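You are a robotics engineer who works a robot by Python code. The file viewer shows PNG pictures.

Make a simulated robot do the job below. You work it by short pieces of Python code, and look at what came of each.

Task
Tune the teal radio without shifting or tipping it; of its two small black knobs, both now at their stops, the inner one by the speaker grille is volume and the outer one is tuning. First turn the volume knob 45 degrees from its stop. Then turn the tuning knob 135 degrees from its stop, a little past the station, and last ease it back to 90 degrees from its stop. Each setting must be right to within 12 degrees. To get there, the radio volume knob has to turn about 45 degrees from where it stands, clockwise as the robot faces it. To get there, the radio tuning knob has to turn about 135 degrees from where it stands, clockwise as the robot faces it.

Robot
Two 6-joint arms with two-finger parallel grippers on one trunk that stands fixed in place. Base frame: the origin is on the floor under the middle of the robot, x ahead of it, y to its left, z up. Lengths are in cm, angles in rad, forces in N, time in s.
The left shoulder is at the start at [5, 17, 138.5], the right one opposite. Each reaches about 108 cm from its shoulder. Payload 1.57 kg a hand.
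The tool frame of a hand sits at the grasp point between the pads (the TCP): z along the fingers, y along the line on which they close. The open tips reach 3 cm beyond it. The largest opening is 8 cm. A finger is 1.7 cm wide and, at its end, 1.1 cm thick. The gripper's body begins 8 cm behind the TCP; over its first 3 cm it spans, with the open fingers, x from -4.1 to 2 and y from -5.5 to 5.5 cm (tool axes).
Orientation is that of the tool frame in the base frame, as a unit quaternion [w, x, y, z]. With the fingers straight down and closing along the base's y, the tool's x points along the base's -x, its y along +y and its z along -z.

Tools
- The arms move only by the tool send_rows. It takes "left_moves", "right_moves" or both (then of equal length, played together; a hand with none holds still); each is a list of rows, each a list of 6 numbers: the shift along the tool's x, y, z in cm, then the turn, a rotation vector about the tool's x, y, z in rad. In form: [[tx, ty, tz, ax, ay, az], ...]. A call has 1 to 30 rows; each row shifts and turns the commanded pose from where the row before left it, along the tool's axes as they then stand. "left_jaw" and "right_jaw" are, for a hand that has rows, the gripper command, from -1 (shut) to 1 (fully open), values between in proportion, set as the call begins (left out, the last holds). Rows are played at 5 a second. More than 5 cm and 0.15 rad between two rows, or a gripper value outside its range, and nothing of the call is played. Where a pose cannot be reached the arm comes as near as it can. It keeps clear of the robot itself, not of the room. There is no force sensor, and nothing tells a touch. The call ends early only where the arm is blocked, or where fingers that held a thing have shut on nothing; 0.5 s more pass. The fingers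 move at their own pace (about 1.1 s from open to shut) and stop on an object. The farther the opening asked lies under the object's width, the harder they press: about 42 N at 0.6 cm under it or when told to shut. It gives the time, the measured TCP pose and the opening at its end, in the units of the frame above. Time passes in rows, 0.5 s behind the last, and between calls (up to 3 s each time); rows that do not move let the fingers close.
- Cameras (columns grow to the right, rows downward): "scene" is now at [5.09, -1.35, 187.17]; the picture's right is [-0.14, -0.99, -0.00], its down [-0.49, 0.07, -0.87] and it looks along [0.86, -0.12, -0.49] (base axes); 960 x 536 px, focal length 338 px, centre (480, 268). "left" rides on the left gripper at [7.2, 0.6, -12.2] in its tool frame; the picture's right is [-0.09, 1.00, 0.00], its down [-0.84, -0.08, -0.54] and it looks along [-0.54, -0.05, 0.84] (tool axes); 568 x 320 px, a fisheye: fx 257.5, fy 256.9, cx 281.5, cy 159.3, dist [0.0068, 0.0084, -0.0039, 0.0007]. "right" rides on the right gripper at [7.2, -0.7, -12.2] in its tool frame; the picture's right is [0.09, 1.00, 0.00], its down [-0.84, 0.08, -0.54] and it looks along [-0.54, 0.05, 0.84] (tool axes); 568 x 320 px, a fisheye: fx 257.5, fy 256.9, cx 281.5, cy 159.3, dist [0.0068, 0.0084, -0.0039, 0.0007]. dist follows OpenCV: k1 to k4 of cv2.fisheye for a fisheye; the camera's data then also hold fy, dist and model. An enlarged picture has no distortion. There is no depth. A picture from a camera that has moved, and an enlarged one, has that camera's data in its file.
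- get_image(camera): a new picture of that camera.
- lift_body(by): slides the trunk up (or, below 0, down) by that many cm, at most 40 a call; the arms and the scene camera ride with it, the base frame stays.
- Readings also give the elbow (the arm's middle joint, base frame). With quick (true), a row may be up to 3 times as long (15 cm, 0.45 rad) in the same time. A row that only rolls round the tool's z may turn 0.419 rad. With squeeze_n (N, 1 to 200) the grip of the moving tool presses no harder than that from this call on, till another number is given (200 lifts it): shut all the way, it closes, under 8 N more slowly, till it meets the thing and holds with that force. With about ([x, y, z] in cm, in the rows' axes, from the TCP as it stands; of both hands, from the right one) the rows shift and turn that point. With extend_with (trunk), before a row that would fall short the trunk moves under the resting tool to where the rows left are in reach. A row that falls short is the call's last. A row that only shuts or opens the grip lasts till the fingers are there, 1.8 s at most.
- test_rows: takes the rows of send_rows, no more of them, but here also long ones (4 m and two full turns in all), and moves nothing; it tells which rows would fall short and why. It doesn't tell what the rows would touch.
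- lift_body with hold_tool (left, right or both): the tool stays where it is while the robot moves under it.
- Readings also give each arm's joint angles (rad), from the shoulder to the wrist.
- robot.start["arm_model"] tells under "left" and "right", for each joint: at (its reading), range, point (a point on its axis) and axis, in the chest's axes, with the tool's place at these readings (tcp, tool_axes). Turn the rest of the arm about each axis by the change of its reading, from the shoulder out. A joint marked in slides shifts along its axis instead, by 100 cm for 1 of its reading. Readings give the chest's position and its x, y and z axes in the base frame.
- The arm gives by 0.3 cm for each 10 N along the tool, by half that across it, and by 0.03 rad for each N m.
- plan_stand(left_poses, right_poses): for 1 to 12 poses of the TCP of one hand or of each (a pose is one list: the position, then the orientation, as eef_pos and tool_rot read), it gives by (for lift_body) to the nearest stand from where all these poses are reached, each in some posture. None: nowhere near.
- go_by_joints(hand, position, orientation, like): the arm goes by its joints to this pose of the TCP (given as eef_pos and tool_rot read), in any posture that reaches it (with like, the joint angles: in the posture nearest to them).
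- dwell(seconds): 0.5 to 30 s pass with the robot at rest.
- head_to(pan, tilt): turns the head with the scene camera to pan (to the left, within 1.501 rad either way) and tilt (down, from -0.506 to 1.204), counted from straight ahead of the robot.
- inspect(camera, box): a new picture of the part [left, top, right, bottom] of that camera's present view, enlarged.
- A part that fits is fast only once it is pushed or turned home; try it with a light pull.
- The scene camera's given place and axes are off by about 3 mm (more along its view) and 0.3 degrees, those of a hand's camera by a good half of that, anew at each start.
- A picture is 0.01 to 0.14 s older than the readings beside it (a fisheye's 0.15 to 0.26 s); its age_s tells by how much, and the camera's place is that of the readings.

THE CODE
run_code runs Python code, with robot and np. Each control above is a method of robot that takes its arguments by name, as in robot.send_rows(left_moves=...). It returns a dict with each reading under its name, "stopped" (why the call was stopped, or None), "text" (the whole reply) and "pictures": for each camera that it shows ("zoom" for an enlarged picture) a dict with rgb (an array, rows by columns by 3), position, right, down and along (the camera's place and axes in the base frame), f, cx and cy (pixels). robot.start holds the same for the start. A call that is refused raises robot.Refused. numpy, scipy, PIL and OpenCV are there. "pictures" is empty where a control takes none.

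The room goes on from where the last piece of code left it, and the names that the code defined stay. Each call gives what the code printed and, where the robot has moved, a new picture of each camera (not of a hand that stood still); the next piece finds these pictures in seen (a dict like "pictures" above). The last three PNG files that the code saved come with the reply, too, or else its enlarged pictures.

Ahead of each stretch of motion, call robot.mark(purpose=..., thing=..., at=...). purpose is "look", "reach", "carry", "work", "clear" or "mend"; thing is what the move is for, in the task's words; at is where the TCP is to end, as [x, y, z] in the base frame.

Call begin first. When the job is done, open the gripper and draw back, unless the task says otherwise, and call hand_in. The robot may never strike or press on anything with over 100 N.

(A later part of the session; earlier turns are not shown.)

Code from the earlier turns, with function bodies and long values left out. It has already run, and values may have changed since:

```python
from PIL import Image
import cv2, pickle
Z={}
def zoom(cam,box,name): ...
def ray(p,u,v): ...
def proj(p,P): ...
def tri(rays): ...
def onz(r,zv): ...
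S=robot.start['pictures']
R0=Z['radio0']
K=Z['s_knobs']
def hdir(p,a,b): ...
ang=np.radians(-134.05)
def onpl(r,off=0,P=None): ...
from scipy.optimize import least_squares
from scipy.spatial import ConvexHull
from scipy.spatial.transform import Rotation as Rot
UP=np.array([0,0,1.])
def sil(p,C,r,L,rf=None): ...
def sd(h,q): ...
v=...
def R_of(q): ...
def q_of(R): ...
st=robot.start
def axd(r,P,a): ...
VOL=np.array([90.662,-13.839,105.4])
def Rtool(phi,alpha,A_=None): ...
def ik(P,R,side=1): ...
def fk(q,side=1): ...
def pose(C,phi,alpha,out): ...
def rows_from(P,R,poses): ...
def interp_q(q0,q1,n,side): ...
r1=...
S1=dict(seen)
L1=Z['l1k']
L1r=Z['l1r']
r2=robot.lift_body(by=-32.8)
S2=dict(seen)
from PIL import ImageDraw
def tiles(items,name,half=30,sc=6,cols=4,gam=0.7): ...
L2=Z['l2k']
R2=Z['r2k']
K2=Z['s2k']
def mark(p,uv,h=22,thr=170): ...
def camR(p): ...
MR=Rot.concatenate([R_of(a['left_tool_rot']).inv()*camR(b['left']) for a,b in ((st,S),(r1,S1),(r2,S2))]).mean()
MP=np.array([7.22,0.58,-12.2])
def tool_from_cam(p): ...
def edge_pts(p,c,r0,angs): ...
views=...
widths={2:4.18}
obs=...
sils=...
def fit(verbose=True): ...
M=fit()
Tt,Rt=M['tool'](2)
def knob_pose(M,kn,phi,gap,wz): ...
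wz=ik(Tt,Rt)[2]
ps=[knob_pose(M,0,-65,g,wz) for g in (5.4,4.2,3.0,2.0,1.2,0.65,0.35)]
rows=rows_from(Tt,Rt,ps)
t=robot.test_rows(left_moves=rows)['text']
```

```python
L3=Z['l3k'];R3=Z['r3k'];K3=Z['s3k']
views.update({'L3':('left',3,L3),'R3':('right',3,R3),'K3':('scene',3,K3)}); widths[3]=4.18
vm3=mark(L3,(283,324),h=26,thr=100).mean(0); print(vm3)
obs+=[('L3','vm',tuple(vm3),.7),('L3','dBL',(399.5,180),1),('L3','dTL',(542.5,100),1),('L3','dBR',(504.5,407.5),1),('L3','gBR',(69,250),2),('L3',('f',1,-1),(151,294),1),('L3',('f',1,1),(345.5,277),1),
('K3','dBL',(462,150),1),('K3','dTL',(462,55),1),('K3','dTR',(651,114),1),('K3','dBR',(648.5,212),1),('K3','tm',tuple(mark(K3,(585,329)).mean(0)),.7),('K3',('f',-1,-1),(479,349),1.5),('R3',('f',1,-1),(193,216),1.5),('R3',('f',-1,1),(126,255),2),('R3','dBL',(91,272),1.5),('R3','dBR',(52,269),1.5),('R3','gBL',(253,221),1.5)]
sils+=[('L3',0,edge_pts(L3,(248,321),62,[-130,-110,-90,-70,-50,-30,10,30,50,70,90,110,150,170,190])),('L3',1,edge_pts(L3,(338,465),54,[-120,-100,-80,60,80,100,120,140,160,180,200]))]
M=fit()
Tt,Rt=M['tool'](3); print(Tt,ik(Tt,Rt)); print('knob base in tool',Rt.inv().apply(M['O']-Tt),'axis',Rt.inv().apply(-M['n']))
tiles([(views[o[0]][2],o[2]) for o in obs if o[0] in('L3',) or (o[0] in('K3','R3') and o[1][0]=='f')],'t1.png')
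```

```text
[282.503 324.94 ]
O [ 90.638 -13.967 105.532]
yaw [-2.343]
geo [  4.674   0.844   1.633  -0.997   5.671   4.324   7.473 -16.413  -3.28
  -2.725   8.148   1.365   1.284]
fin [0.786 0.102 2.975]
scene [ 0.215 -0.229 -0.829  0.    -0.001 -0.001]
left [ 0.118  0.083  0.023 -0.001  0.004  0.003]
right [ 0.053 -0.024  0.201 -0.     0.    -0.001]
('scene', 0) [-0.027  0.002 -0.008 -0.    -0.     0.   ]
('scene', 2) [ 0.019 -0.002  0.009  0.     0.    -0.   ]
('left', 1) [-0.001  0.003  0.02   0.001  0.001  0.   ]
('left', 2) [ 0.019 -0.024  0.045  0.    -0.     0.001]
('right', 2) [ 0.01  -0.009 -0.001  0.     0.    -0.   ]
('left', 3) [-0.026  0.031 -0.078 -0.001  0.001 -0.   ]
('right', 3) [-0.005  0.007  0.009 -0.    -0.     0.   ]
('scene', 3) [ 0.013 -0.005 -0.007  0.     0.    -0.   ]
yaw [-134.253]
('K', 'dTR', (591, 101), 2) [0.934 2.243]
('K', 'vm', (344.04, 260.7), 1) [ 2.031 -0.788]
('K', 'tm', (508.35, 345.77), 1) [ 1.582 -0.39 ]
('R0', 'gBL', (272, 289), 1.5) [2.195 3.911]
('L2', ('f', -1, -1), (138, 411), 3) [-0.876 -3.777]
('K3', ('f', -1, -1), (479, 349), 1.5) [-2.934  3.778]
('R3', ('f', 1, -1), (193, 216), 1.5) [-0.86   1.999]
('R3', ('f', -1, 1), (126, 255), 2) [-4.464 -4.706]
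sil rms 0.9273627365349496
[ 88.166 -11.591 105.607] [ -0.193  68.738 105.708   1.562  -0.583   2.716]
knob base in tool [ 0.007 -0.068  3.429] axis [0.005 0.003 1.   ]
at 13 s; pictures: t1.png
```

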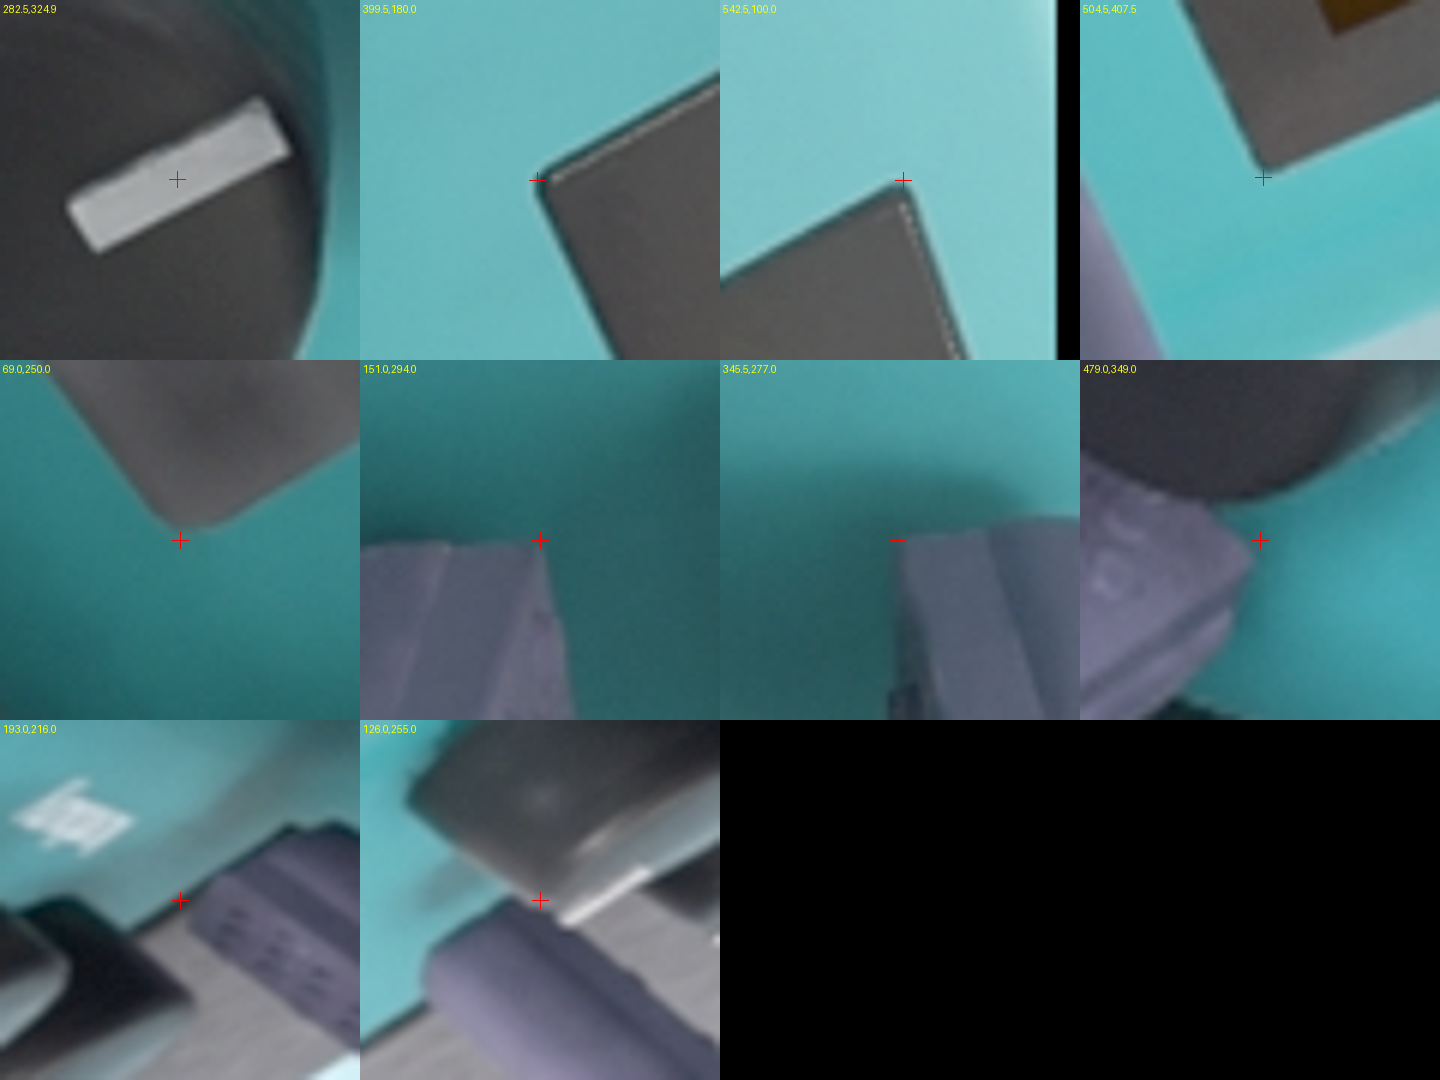

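```python
fixes={('K3',('f',-1,-1)):(478,352),('R3',('f',1,-1)):(193.5,219),('R3',('f',-1,1)):(122,253),('L3',('f',1,1)):(346.3,277),('L3','dBL'):(399.3,180.7),('L3','dBR'):(504.8,407.5)}
obs=[(o[0],o[1],fixes.get((o[0],o[1]),o[2]),o[3]) for o in obs]
M=fit(False)
Tt,Rt=M['tool'](3); print('knob base in tool',Rt.inv().apply(M['O']-Tt),'axis',Rt.inv().apply(-M['n']))
wz=ik(Tt,Rt)[2]
pg=knob_pose(M,0,-65,0.38,wz)
rows=rows_from(Tt,Rt,[pg])+[[0]*6]*4; print(np.array(rows[0]))
robot.mark(purpose="reach",thing="radio volume knob",at=[float(x) for x in pg[0]])
r4=robot.send_rows(left_moves=rows,left_jaw=-1,squeeze_n=14); print(r4['text'])
zoom('left',[200,40,380,200],'l4k');zoom('scene',[440,240,520,295],'s4k');
```

```text
knob base in tool [ 0.003 -0.072  3.45 ] axis [0.005 0.003 1.   ]
[-0.006 -0.066  0.07   0.004  0.002  0.004]
time_s: 14.7
left_eef_pos: [88.46, -11.41, 105.37]
left_tool_rot: [0.573, 0.699, 0.127, 0.408]
left_width: 2.75
left_joint angles: [-0.192, 0.0, 0.147, 0.143, 1.553, -0.581, 2.717]
left_elbow: [62.85, 5.85, 105.74]
right_eef_pos: [65.76, -38.92, 108.92]
right_tool_rot: [0.713, 0.0, 0.653, -0.256]
right_width: 8.0
right_joint angles: [0.346, 0.0, 0.002, 0.024, 0.007, 0.15, -0.351]
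right_elbow: [35.5, -27.94, 105.39]
left joints allow a turn about the tool's z of: [5.585, -0.175]
trunk travel left (down, up): [-56.2, 40.8]
chest position: [0.06, -0.03, 105.65]
chest axes: [[1.0, 0.0, -0.0002], [0.0, 1.0, 0.0004], [0.0002, -0.0004, 1.0]]
head pan, tilt: [-0.141, 0.513]
l4k {'position': array([ 83.99,   1.44, 109.27]), 'right': array([-0.347, -0.369,  0.862]), 'down': array([-0.896, -0.139, -0.421]), 'along': array([ 0.275, -0.919, -0.283]), 'f': 721.0, 'cx': 254.6, 'cy': 413.6, 'age_s': 0.202} (568, 568, 3)
s4k {'position': array([  5.01,  -1.34, 154.4 ]), 'right': array([-0.141, -0.99 , -0.   ]), 'down': array([-0.486,  0.07 , -0.871]), 'along': array([ 0.863, -0.123, -0.491]), 'f': 3293.3, 'cx': 480.0, 'cy': 272.9, 'age_s': 0.047} (536, 960, 3)
at 15 s; pictures: scene, left, l4k.png, s4k.png
```

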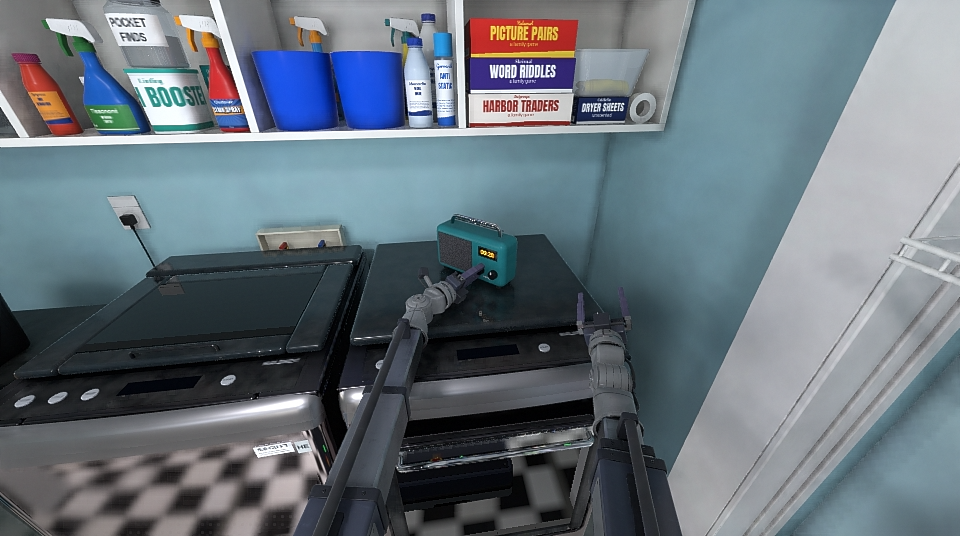

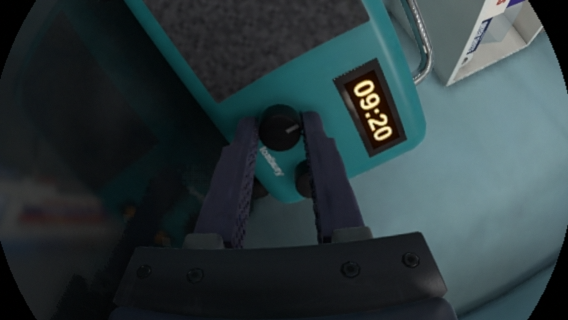

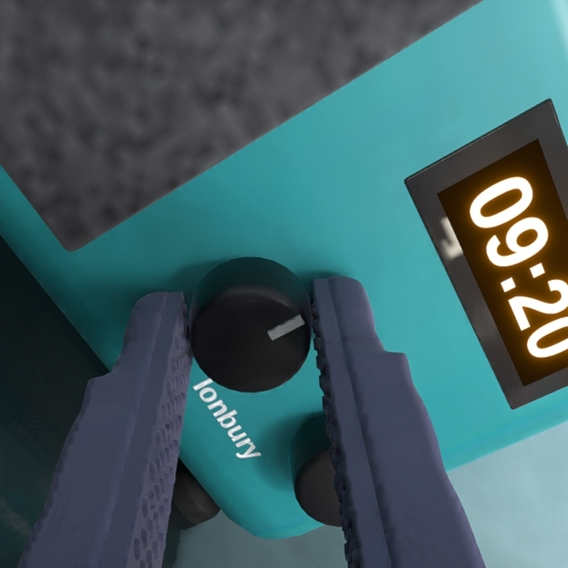

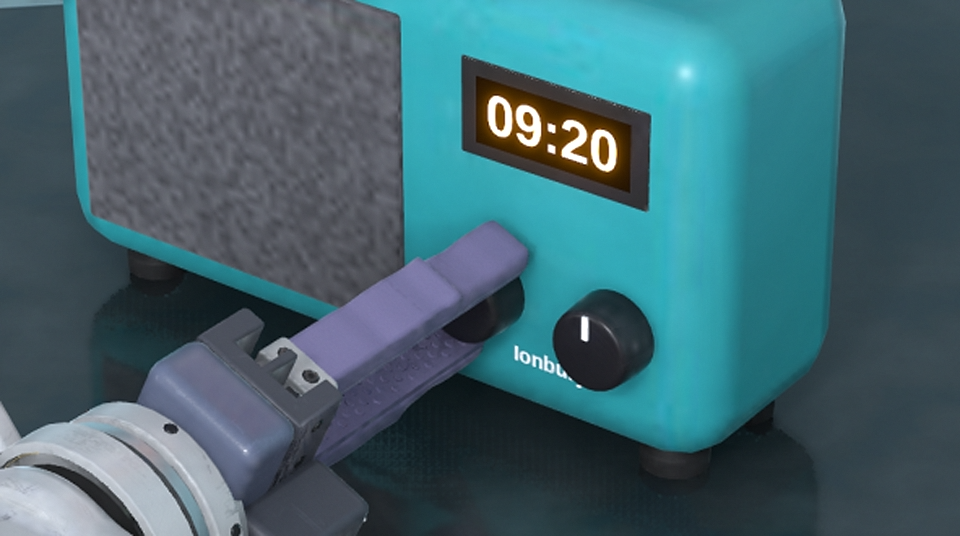

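```python
def roll_rows(deg,n):
    w=np.minimum(1,np.minimum(np.arange(1,n+1),np.arange(n,0,-1))/2.0); w=w/w.sum()*np.radians(deg)
    return [[0,0,0,0,0,float(a)] for a in w]
robot.mark(purpose="work",thing="radio volume knob",at=[float(x) for x in pg[0]])
r5=robot.send_rows(left_moves=roll_rows(45.5,8)); print(r5['text'])
zoom('left',[180,20,380,200],'l5k');zoom('scene',[440,240,520,295],'s5k');zoom('right',[440,110,560,230],'r5k');
```

```text
time_s: 16.6
left_eef_pos: [88.46, -11.41, 105.36]
left_tool_rot: [0.37, 0.694, -0.151, 0.598]
left_width: 2.78
left_joint angles: [-0.192, 0.0, 0.147, 0.143, 1.553, -0.578, 1.925]
left_elbow: [62.48, 5.83, 105.87]
right_eef_pos: [65.77, -38.91, 108.91]
right_tool_rot: [0.713, 0.0, 0.653, -0.256]
right_width: 8.0
right_joint angles: [0.346, 0.0, 0.002, 0.024, 0.007, 0.15, -0.351]
right_elbow: [35.5, -27.94, 105.39]
left joints allow a turn about the tool's z of: [4.887, -1.047]
trunk travel left (down, up): [-56.2, 40.8]
chest position: [0.07, -0.02, 105.64]
chest axes: [[1.0, 0.0, -0.0004], [0.0, 1.0, 0.0003], [0.0004, -0.0003, 1.0]]
head pan, tilt: [-0.141, 0.513]
l5k {'position': array([ 80.79,  -1.86, 112.53]), 'right': array([-0.673, -0.698,  0.246]), 'down': array([-0.539,  0.234, -0.809]), 'along': array([ 0.507, -0.677, -0.533]), 'f': 623.6, 'cx': 288.6, 'cy': 430.1, 'age_s': 0.194} (568, 568, 3)
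s5k {'position': array([  5.03,  -1.33, 154.39]), 'right': array([-0.141, -0.99 , -0.   ]), 'down': array([-0.486,  0.069, -0.871]), 'along': array([ 0.863, -0.123, -0.491]), 'f': 3293.3, 'cx': 480.0, 'cy': 272.9, 'age_s': 0.039} (536, 960, 3)
r5k {'position': array([ 54.27, -38.05, 100.69]), 'right': array([ 0.365,  0.832, -0.418]), 'down': array([-0.491,  0.554,  0.673]), 'along': array([ 0.791, -0.041,  0.611]), 'f': 474.8, 'cx': -334.6, 'cy': 247.2, 'age_s': 0.217} (568, 568, 3)
at 17 s; pictures: scene, left, l5k.png, s5k.png, r5k.png
```

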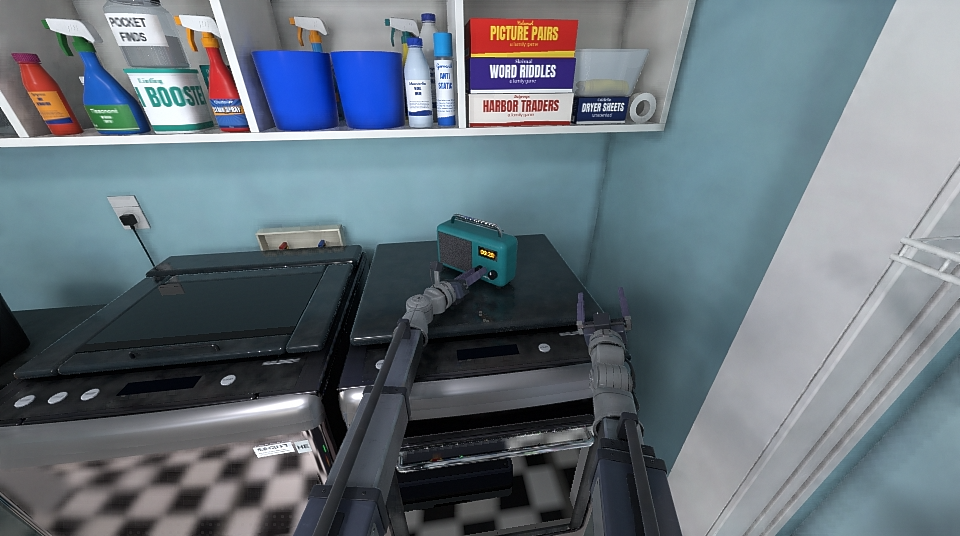

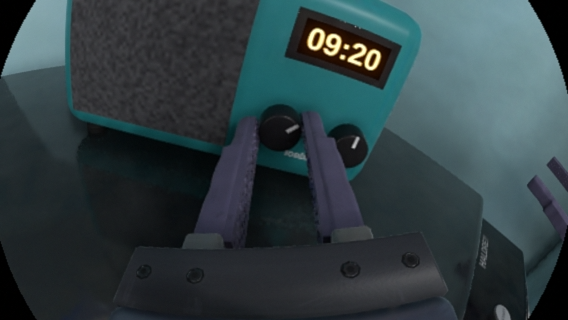

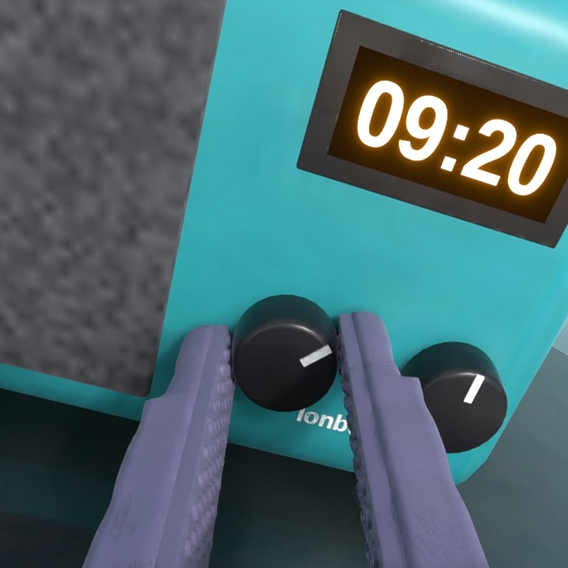

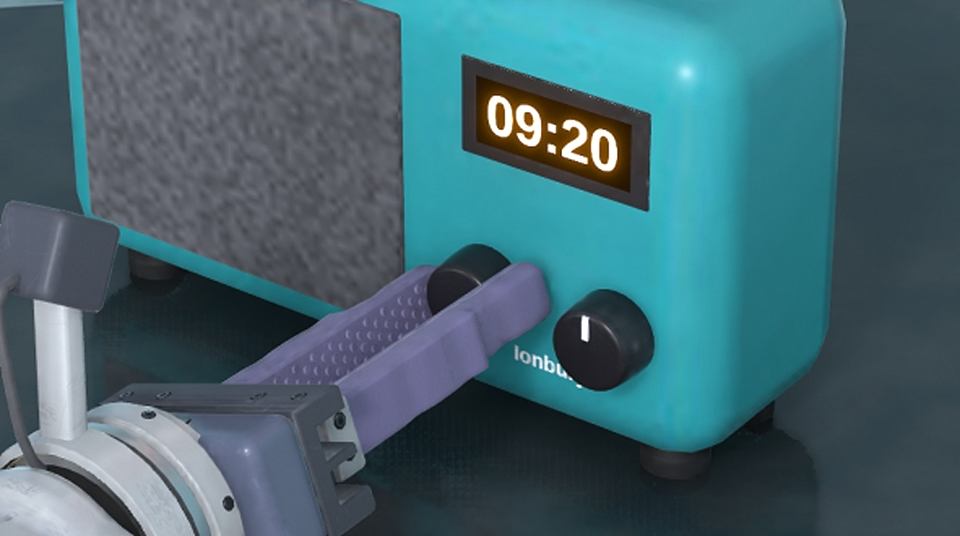

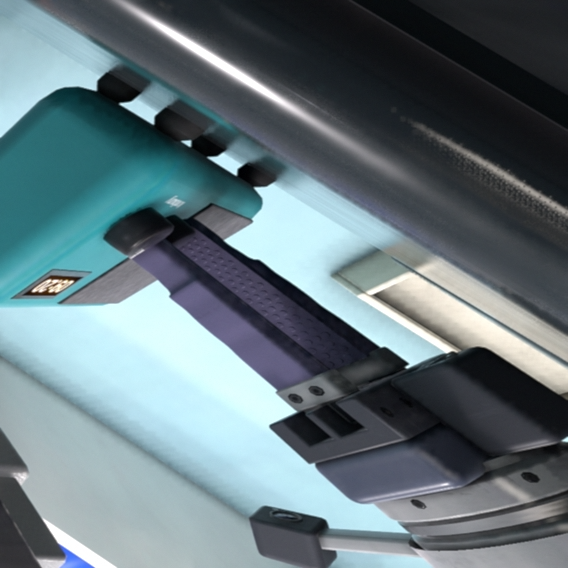

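```python
L5=Z['l5k']
def mark_angle(p,uv,kn,thr=120,h=26):
    pts=mark(p,uv,h=h,thr=thr); C=M['O']+M['u']*M['geo'][0]*kn+M['n']*(M['geo'][2]+0.02); Q=[]
    for a in pts:
        o,d=ray(p,*a); P=o+d*((C-o)@M['n'])/(d@M['n'])-C; Q.append([P@M['u'],P[2]])
    Q=np.array(Q); c=Q.mean(0); w,vv=np.linalg.eigh(np.cov(Q.T)); d=vv[:,1]*np.sign(vv[:,1]@c)
    return round(float(np.degrees(np.arctan2(d[0],d[1]))),1)
a0=mark_angle(L3,(283,324),0,100); a1=mark_angle(L5,(316,356),0); print('vol before',a0,'vol now',a1,'tun',mark_angle(L5,(474,389),1))
if abs(a1-45)<4:
    Pc,Rc=pg[0],pg[1]*Rot.from_rotvec([0,0,np.radians(45.5)])
    ps=[(Pc,Rc)]*3+[knob_pose(M,0,-19.5,g,wz) for g in (0.9,1.9,2.8)]
    rows=rows_from(Pc,Rc,ps)
    ps2=[knob_pose(M,k,-19.5-45.5*k,g,wz) for k,g in ((0.08,3.1),(0.24,3.3),(0.42,3.4),(0.6,3.4),(0.78,3.3),(0.92,3.1),(1,2.7),(1,2.1),(1,1.4),(1,0.8),(1,0.38))]
    rows2=rows_from(*ps[-1],ps2)
    t=robot.test_rows(left_moves=rows+rows2)['text']; print(t)
    if 'every row' in t:
        robot.mark(purpose="clear",thing="radio volume knob",at=[float(x) for x in ps[-1][0]])
        r6=robot.send_rows(left_moves=rows,left_jaw=-0.12); print(r6['stopped'],r6['left_width'],r6['left_eef_pos'])
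        if not r6['stopped']:
            robot.mark(purpose="reach",thing="radio tuning knob",at=[float(x) for x in ps2[-1][0]])
            r7=robot.send_rows(left_moves=rows2,left_jaw=0.05); print(r7['text'])
            zoom('left',[200,40,380,200],'l7k');zoom('scene',[440,240,520,295],'s7k');zoom('right',[440,110,560,230],'r7k');
```

```text
vol before -0.1 vol now 44.6 tun -8.5
every row is in reach
None 3.54 [86.64, -9.74, 105.37]
time_s: 21.6
left_eef_pos: [85.2, -14.82, 105.47]
left_tool_rot: [0.573, 0.699, 0.128, 0.408]
left_width: 4.24
left_joint angles: [-0.251, 0.0, 0.134, 0.131, 1.552, -0.518, 2.719]
left_elbow: [59.7, 3.2, 105.88]
right_eef_pos: [65.78, -38.93, 108.9]
right_tool_rot: [0.713, 0.0, 0.653, -0.256]
right_width: 8.0
right_joint angles: [0.346, 0.0, 0.002, 0.024, 0.007, 0.15, -0.351]
right_elbow: [35.5, -27.94, 105.39]
left joints allow a turn about the tool's z of: [5.585, -0.175]
trunk travel left (down, up): [-56.2, 40.8]
chest position: [0.08, -0.04, 105.64]
chest axes: [[1.0, 0.0, -0.0004], [0.0, 1.0, 0.0005], [0.0004, -0.0005, 1.0]]
head pan, tilt: [-0.141, 0.513]
l7k {'position': array([ 80.59,  -1.94, 109.18]), 'right': array([-0.345, -0.371,  0.862]), 'down': array([-0.897, -0.14 , -0.42 ]), 'along': array([ 0.277, -0.918, -0.284]), 'f': 721.0, 'cx': 254.6, 'cy': 413.6, 'age_s': 0.205} (568, 568, 3)
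s7k {'position': array([  5.05,  -1.35, 154.39]), 'right': array([-0.141, -0.99 , -0.   ]), 'down': array([-0.486,  0.07 , -0.871]), 'along': array([ 0.863, -0.123, -0.491]), 'f': 3293.3, 'cx': 480.0, 'cy': 272.9, 'age_s': 0.05} (536, 960, 3)
r7k {'position': array([ 54.28, -38.06, 100.68]), 'right': array([ 0.365,  0.832, -0.418]), 'down': array([-0.491,  0.554,  0.673]), 'along': array([ 0.791, -0.041,  0.61 ]), 'f': 474.8, 'cx': -334.6, 'cy': 247.2, 'age_s': 0.229} (568, 568, 3)
at 22 s; pictures: scene, left, l7k.png, s7k.png, r7k.png
```

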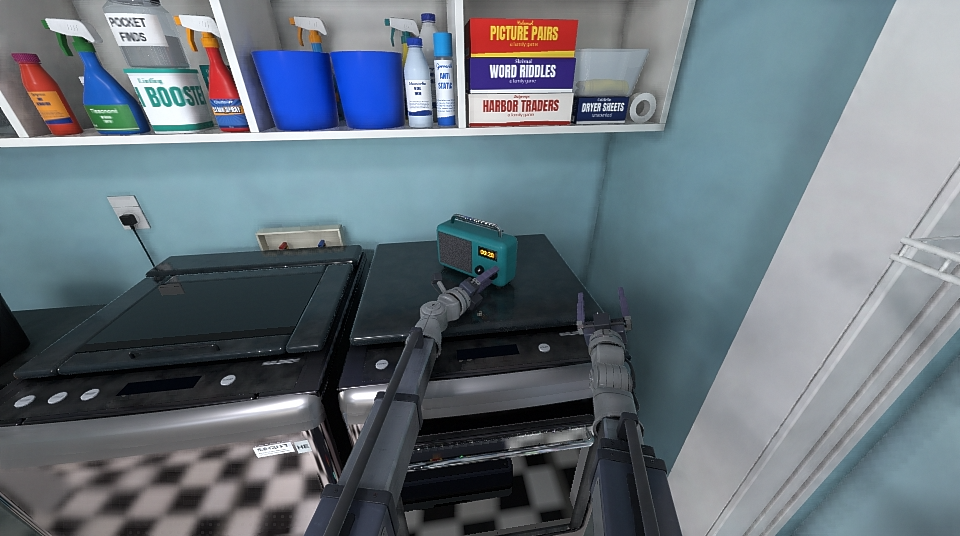

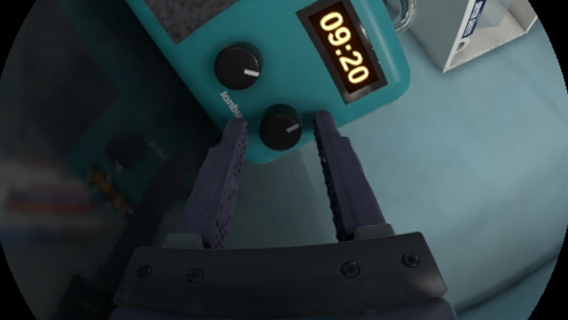

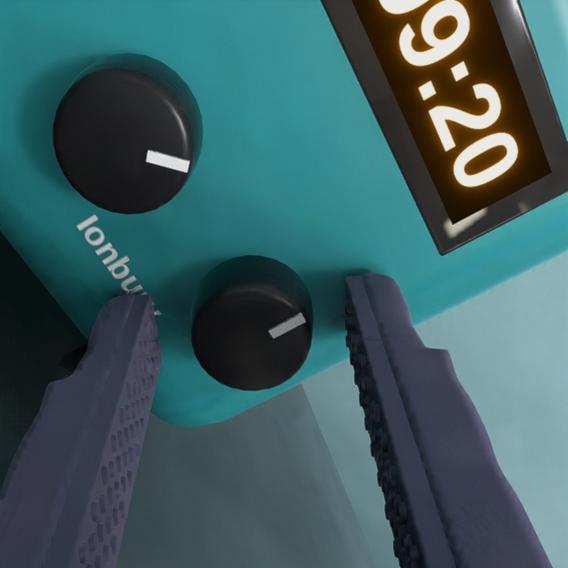

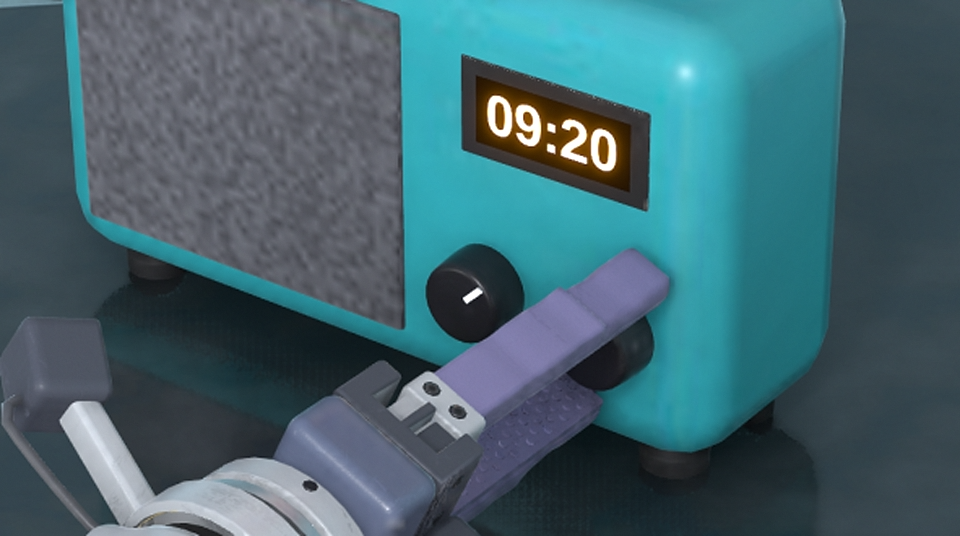

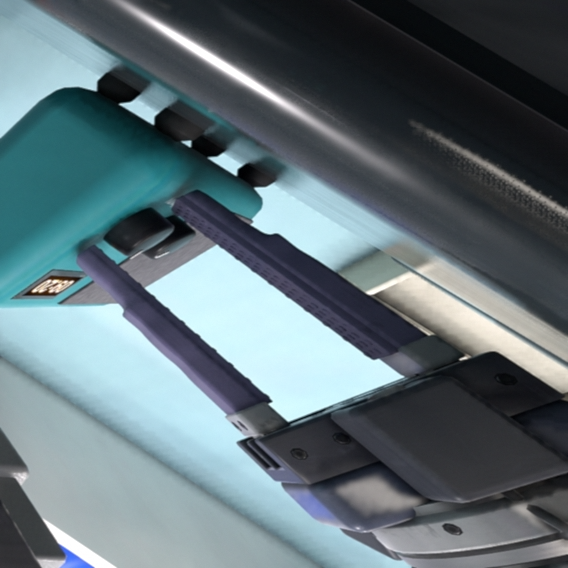

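```python
L7=Z['l7k'];L4=Z['l4k']
print('vol',mark_angle(L7,(167,161),0,h=32),'tun',mark_angle(L7,(287,326),1,90))
print(mark(L7,(287,326),h=26,thr=90).mean(0),mark(L4,(286,328),h=26,thr=80).mean(0))
for th in (120,160,200): print(mark_angle(L5,(474,389),1,th),len(mark(L5,(474,389),h=26,thr=th)))
print(robot.test_rows(left_moves=roll_rows(136,18)+roll_rows(-45,8))['text'])
```

```text
vol 45.2 tun -1.2
[287.59  325.975] [285.937 328.151]
-8.5 303
1.8 253
1.5 233
every row is in reach
at 22 s; pictures: scene
```

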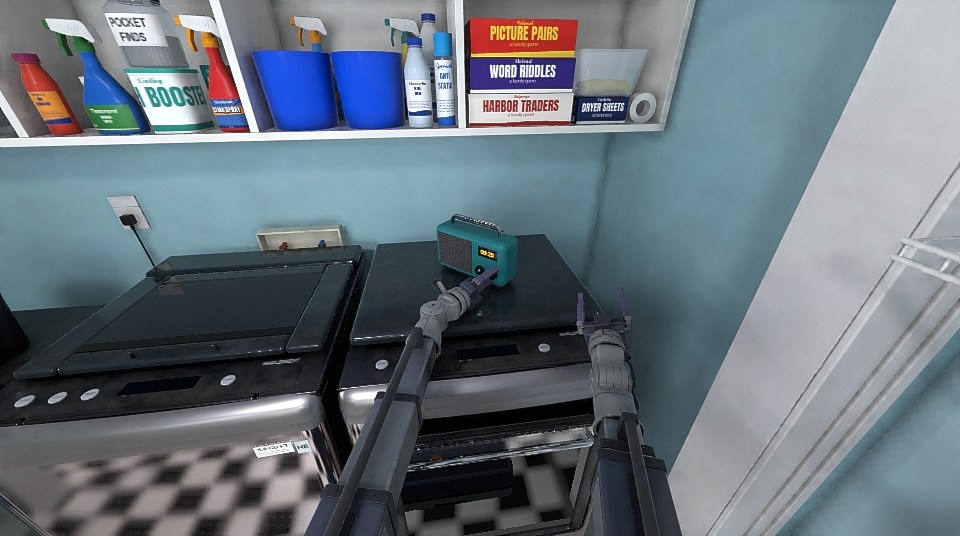

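```python
pt=ps2[-1]; at=[float(x) for x in pt[0]]
robot.mark(purpose="reach",thing="radio tuning knob",at=at)
r8=robot.send_rows(left_moves=[[0]*6]*4,left_jaw=-1,squeeze_n=14); print(r8['stopped'],r8['left_width'])
if not r8['stopped'] and 2.4<r8['left_width']<2.85:
    robot.mark(purpose="work",thing="radio tuning knob",at=at)
    r9=robot.send_rows(left_moves=roll_rows(135.5,18)); print(r9['text'])
    zoom('left',[200,40,380,200],'l9k');zoom('scene',[440,240,520,295],'s9k');zoom('right',[440,110,560,230],'r9k');
```

```text
None 2.73
time_s: 28.1
left_eef_pos: [85.14, -14.84, 105.44]
left_tool_rot: [-0.163, 0.383, -0.599, 0.684]
left_width: 2.73
left_joint angles: [-0.251, 0.0, 0.133, 0.131, 1.552, -0.517, 0.353]
left_elbow: [59.7, 3.2, 105.88]
right_eef_pos: [65.87, -38.88, 108.8]
right_tool_rot: [0.713, 0.0, 0.653, -0.256]
right_width: 8.0
right_joint angles: [0.346, 0.0, 0.002, 0.024, 0.007, 0.15, -0.351]
right_elbow: [35.5, -27.94, 105.39]
left joints allow a turn about the tool's z of: [3.316, -2.618]
trunk travel left (down, up): [-56.2, 40.8]
chest position: [0.08, -0.01, 105.65]
chest axes: [[1.0, 0.0001, -0.0005], [-0.0001, 1.0, 0.0002], [0.0005, -0.0002, 1.0]]
head pan, tilt: [-0.141, 0.513]
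l9k {'position': array([ 71.41, -11.43, 107.34]), 'right': array([-0.175, -0.167, -0.97 ]), 'down': array([ 0.176,  0.964, -0.197]), 'along': array([ 0.969, -0.205, -0.139]), 'f': 721.0, 'cx': 254.6, 'cy': 413.6, 'age_s': 0.193} (568, 568, 3)
s9k {'position': array([  5.05,  -1.31, 154.4 ]), 'right': array([-0.141, -0.99 , -0.   ]), 'down': array([-0.486,  0.069, -0.871]), 'along': array([ 0.863, -0.123, -0.491]), 'f': 3293.3, 'cx': 480.0, 'cy': 272.9, 'age_s': 0.039} (536, 960, 3)
r9k {'position': array([ 54.29, -38.03, 100.7 ]), 'right': array([ 0.365,  0.832, -0.418]), 'down': array([-0.491,  0.554,  0.673]), 'along': array([ 0.791, -0.041,  0.61 ]), 'f': 474.8, 'cx': -334.6, 'cy': 247.2, 'age_s': 0.217} (568, 568, 3)
at 28 s; pictures: scene, left, l9k.png, s9k.png, r9k.png
```

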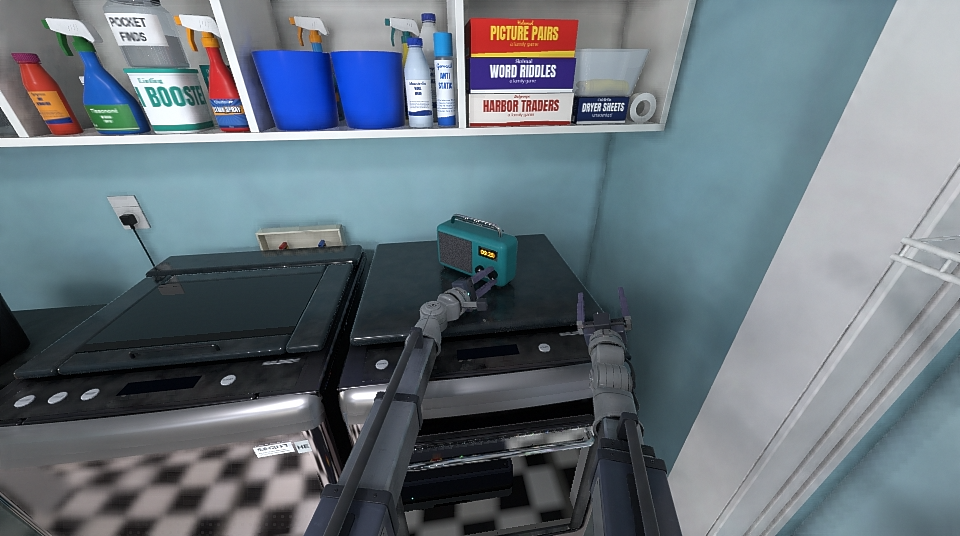

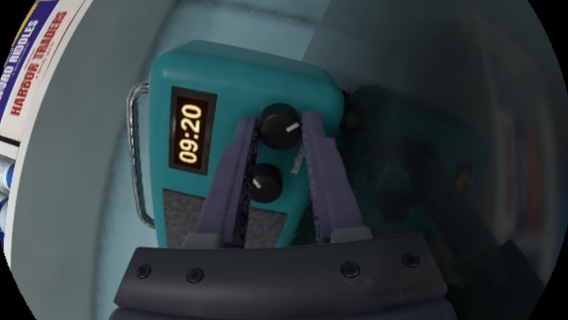

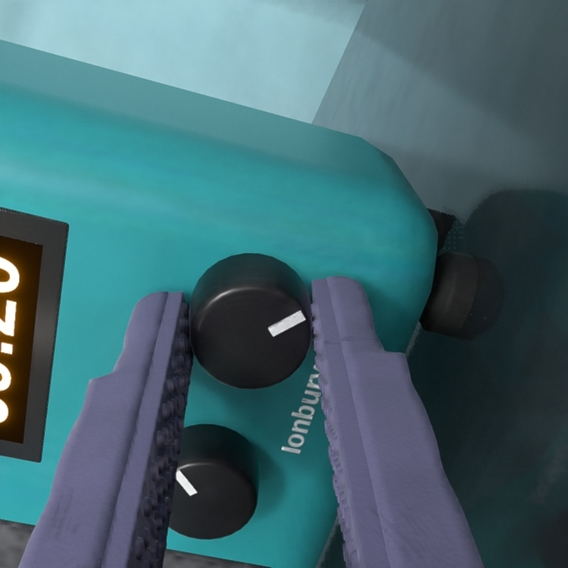

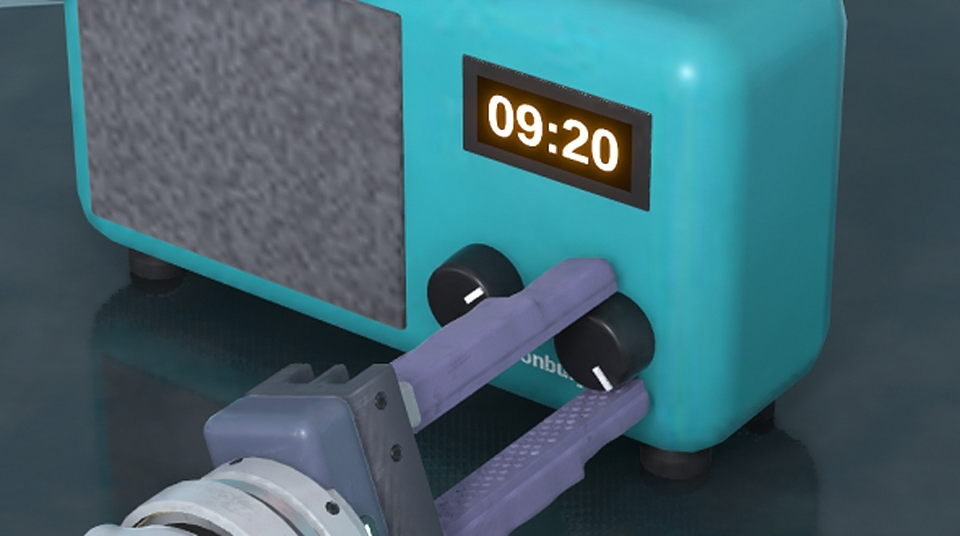

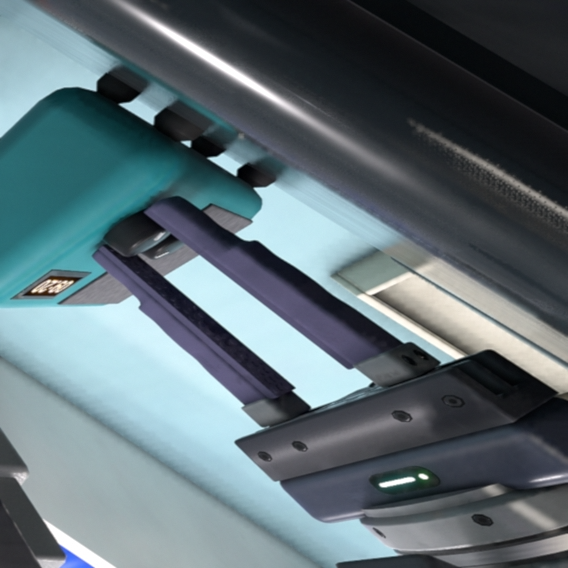

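```python
a=mark_angle(Z['l9k'],(287,323),1,160); b=mark_angle(Z['s9k'],(602,378),1,200,h=16); print(a,b)
if abs(a-135)<5:
    robot.mark(purpose="work",thing="radio tuning knob",at=at)
    r10=robot.send_rows(left_moves=roll_rows(-45.3,9)); print(r10['text'])
    zoom('left',[180,40,380,220],'l10k');zoom('scene',[440,240,520,295],'s10k');
```

```text
134.9 135.9
time_s: 30.1
left_eef_pos: [85.12, -14.86, 105.39]
left_tool_rot: [0.115, 0.584, -0.407, 0.693]
left_width: 2.73
left_joint angles: [-0.248, 0.0, 0.134, 0.131, 1.546, -0.527, 1.147]
left_elbow: [59.71, 3.11, 105.86]
right_eef_pos: [65.85, -38.9, 108.79]
right_tool_rot: [0.713, 0.0, 0.653, -0.256]
right_width: 8.0
right_joint angles: [0.346, 0.0, 0.002, 0.024, 0.007, 0.15, -0.353]
right_elbow: [35.5, -27.94, 105.39]
left joints allow a turn about the tool's z of: [4.014, -1.745]
trunk travel left (down, up): [-56.2, 40.8]
chest position: [0.07, -0.03, 105.64]
chest axes: [[1.0, 0.0, -0.0004], [0.0, 1.0, 0.0004], [0.0004, -0.0004, 1.0]]
head pan, tilt: [-0.141, 0.513]
l10k {'position': array([ 73.78,  -9.01, 111.76]), 'right': array([-0.606, -0.609, -0.513]), 'down': array([-0.093,  0.694, -0.714]), 'along': array([ 0.79 , -0.385, -0.477]), 'f': 642.8, 'cx': 288.6, 'cy': 372.4, 'age_s': 0.201} (568, 568, 3)
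s10k {'position': array([  5.03,  -1.34, 154.4 ]), 'right': array([-0.141, -0.99 , -0.   ]), 'down': array([-0.486,  0.07 , -0.871]), 'along': array([ 0.863, -0.123, -0.491]), 'f': 3293.3, 'cx': 480.0, 'cy': 272.9, 'age_s': 0.047} (536, 960, 3)
at 30 s; pictures: scene, left, l10k.png, s10k.png
```

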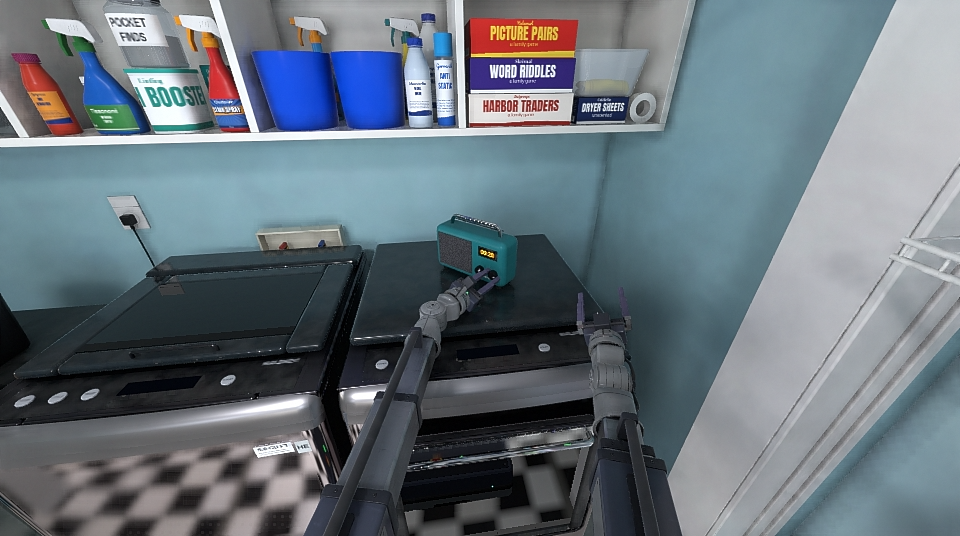

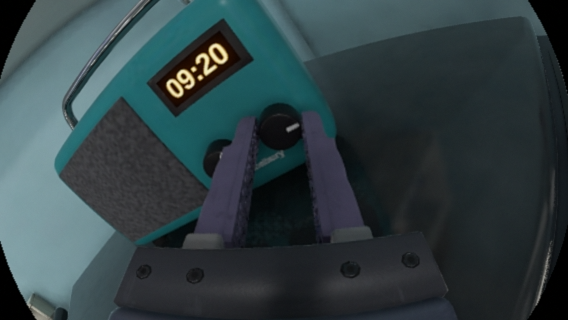

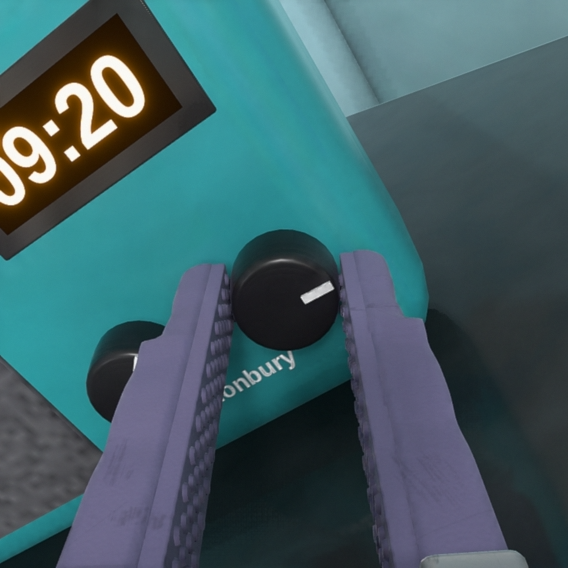

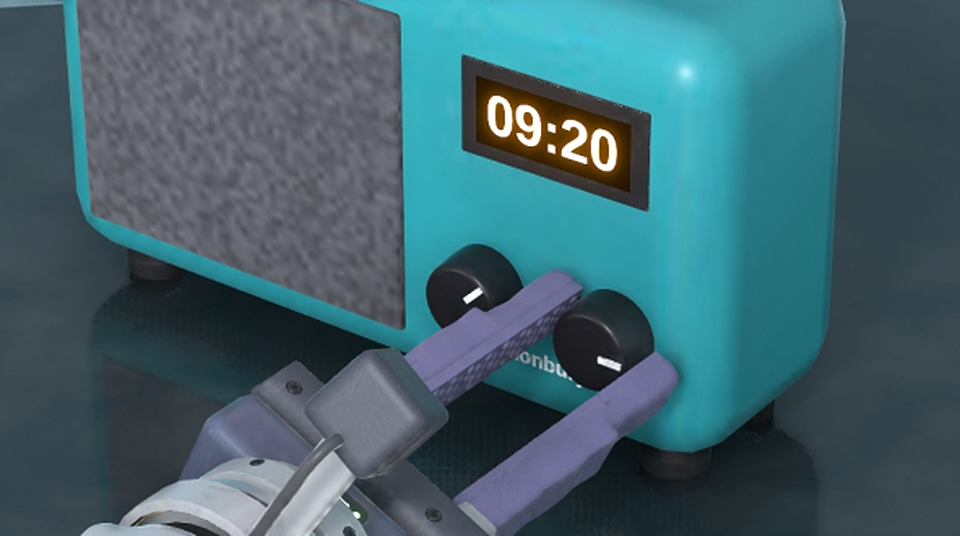

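```python
a=mark_angle(Z['l10k'],(317,292),1,150); print(a,mark_angle(Z['s10k'],(609,364),1,200,h=16))
if abs(a-90)<4:
    Pc,Rc=pt[0],pt[1]*Rot.from_rotvec([0,0,np.radians(90.2)])
    pa=[(Pc+M['n']*d,Rc) for d in (0,0,0,0.5,1.5,3.0)]
    pb=[(Pc+M['n']*d,Rc) for d in (4.5,6.8,9.2,11.5,13)]
    ra=rows_from(Pc,Rc,pa); rb=rows_from(*pa[-1],pb)
    t=robot.test_rows(left_moves=ra+rb)['text']; print(t)
    if 'every row' in t:
        robot.mark(purpose="clear",thing="radio tuning knob",at=[float(x) for x in pb[-1][0]])
        r11=robot.send_rows(left_moves=ra,left_jaw=-0.1); print(r11['stopped'],r11['left_width'])
        if not r11['stopped']:
            r12=robot.send_rows(left_moves=rb,left_jaw=1); print(r12['text'])
            zoom('left',[220,20,340,130],'l12k');zoom('scene',[440,240,520,295],'s12k');
```

```text
90.3 89.0
every row is in reach
None 3.64
time_s: 33.8
left_eef_pos: [76.0, -5.86, 105.37]
left_tool_rot: [0.115, 0.583, -0.407, 0.693]
left_width: 8.01
left_joint angles: [-0.133, 0.0, 0.079, 0.077, 1.552, -0.642, 1.141]
left_elbow: [50.01, 10.77, 105.55]
right_eef_pos: [65.85, -38.9, 108.79]
right_tool_rot: [0.713, 0.0, 0.653, -0.256]
right_width: 8.0
right_joint angles: [0.346, 0.0, 0.002, 0.024, 0.007, 0.15, -0.351]
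right_elbow: [35.5, -27.94, 105.39]
left joints allow a turn about the tool's z of: [4.014, -1.745]
trunk travel left (down, up): [-56.2, 40.8]
chest position: [0.07, -0.03, 105.64]
chest axes: [[1.0, 0.0, -0.0003], [0.0, 1.0, 0.0004], [0.0003, -0.0004, 1.0]]
head pan, tilt: [-0.141, 0.513]
l12k {'position': array([ 64.42,  -0.06, 111.67]), 'right': array([-0.605, -0.61 , -0.511]), 'down': array([-0.092,  0.692, -0.716]), 'along': array([ 0.79 , -0.386, -0.475]), 'f': 1078.4, 'cx': 291.1, 'cy': 676.5, 'age_s': 0.202} (568, 568, 3)
s12k {'position': array([  5.03,  -1.33, 154.39]), 'right': array([-0.141, -0.99 , -0.   ]), 'down': array([-0.486,  0.07 , -0.871]), 'along': array([ 0.863, -0.123, -0.491]), 'f': 3293.3, 'cx': 480.0, 'cy': 272.9, 'age_s': 0.047} (536, 960, 3)
at 34 s; pictures: scene, left, l12k.png, s12k.png
```

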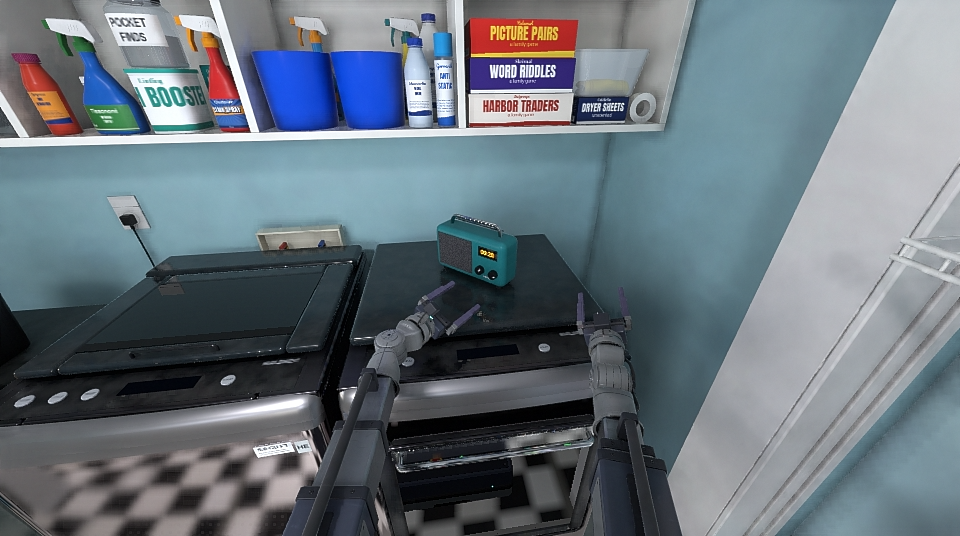

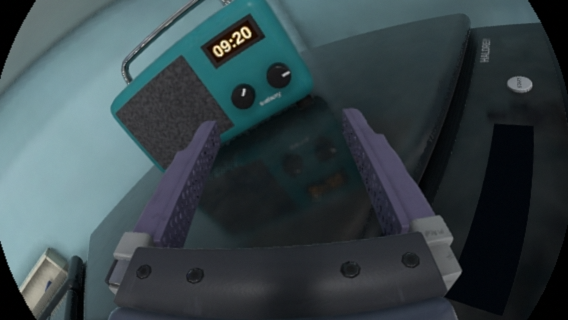

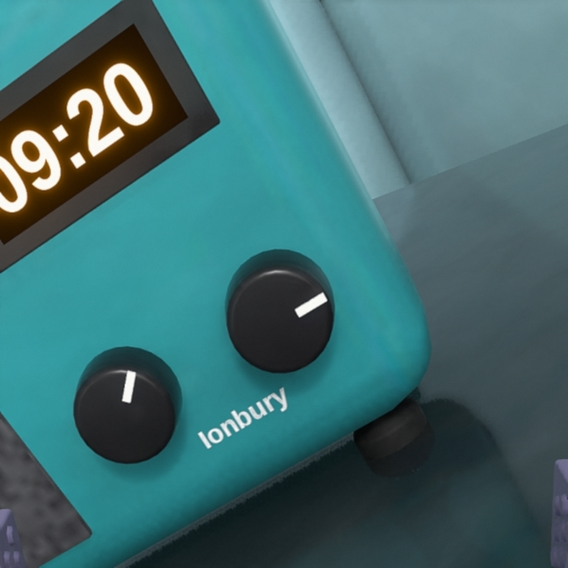

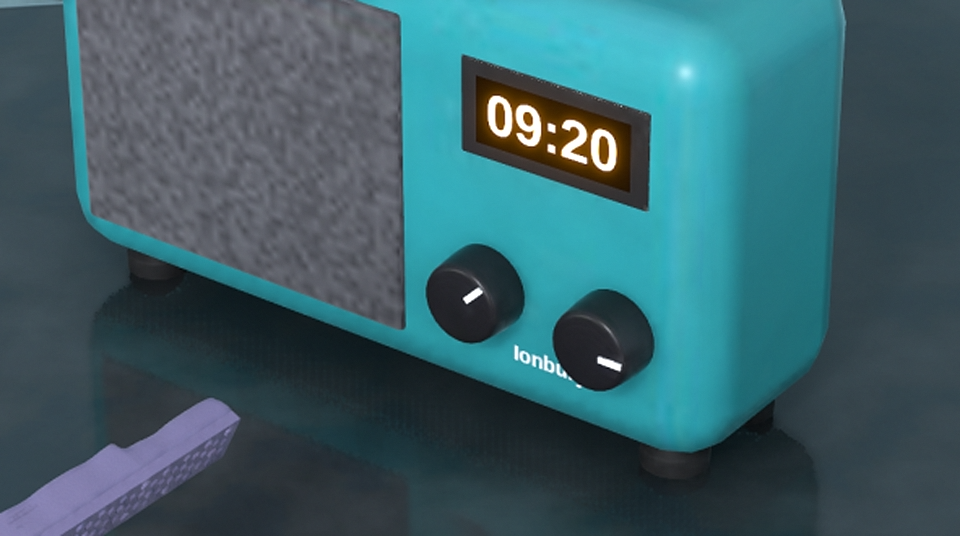

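```python
print('vol',mark_angle(Z['l12k'],(129,387),0,180),'tun',mark_angle(Z['l12k'],(311,305),1,180))
g=lambda p:cv2.cvtColor(p['rgb'][20:230,420:860],cv2.COLOR_RGB2GRAY).astype(np.float32)
print('shift px (0.3 mm each)',cv2.phaseCorrelate(g(K2),g(Z['s12k'])))
```

```text
vol 45.0 tun 90.4
shift px (0.3 mm each) ((-0.17128506733072868, -0.12834904650077306), 0.990463115433116)
at 34 s; pictures: none, as the robot has not moved
```

Request:
hand_in()

```text
Handed in.
```

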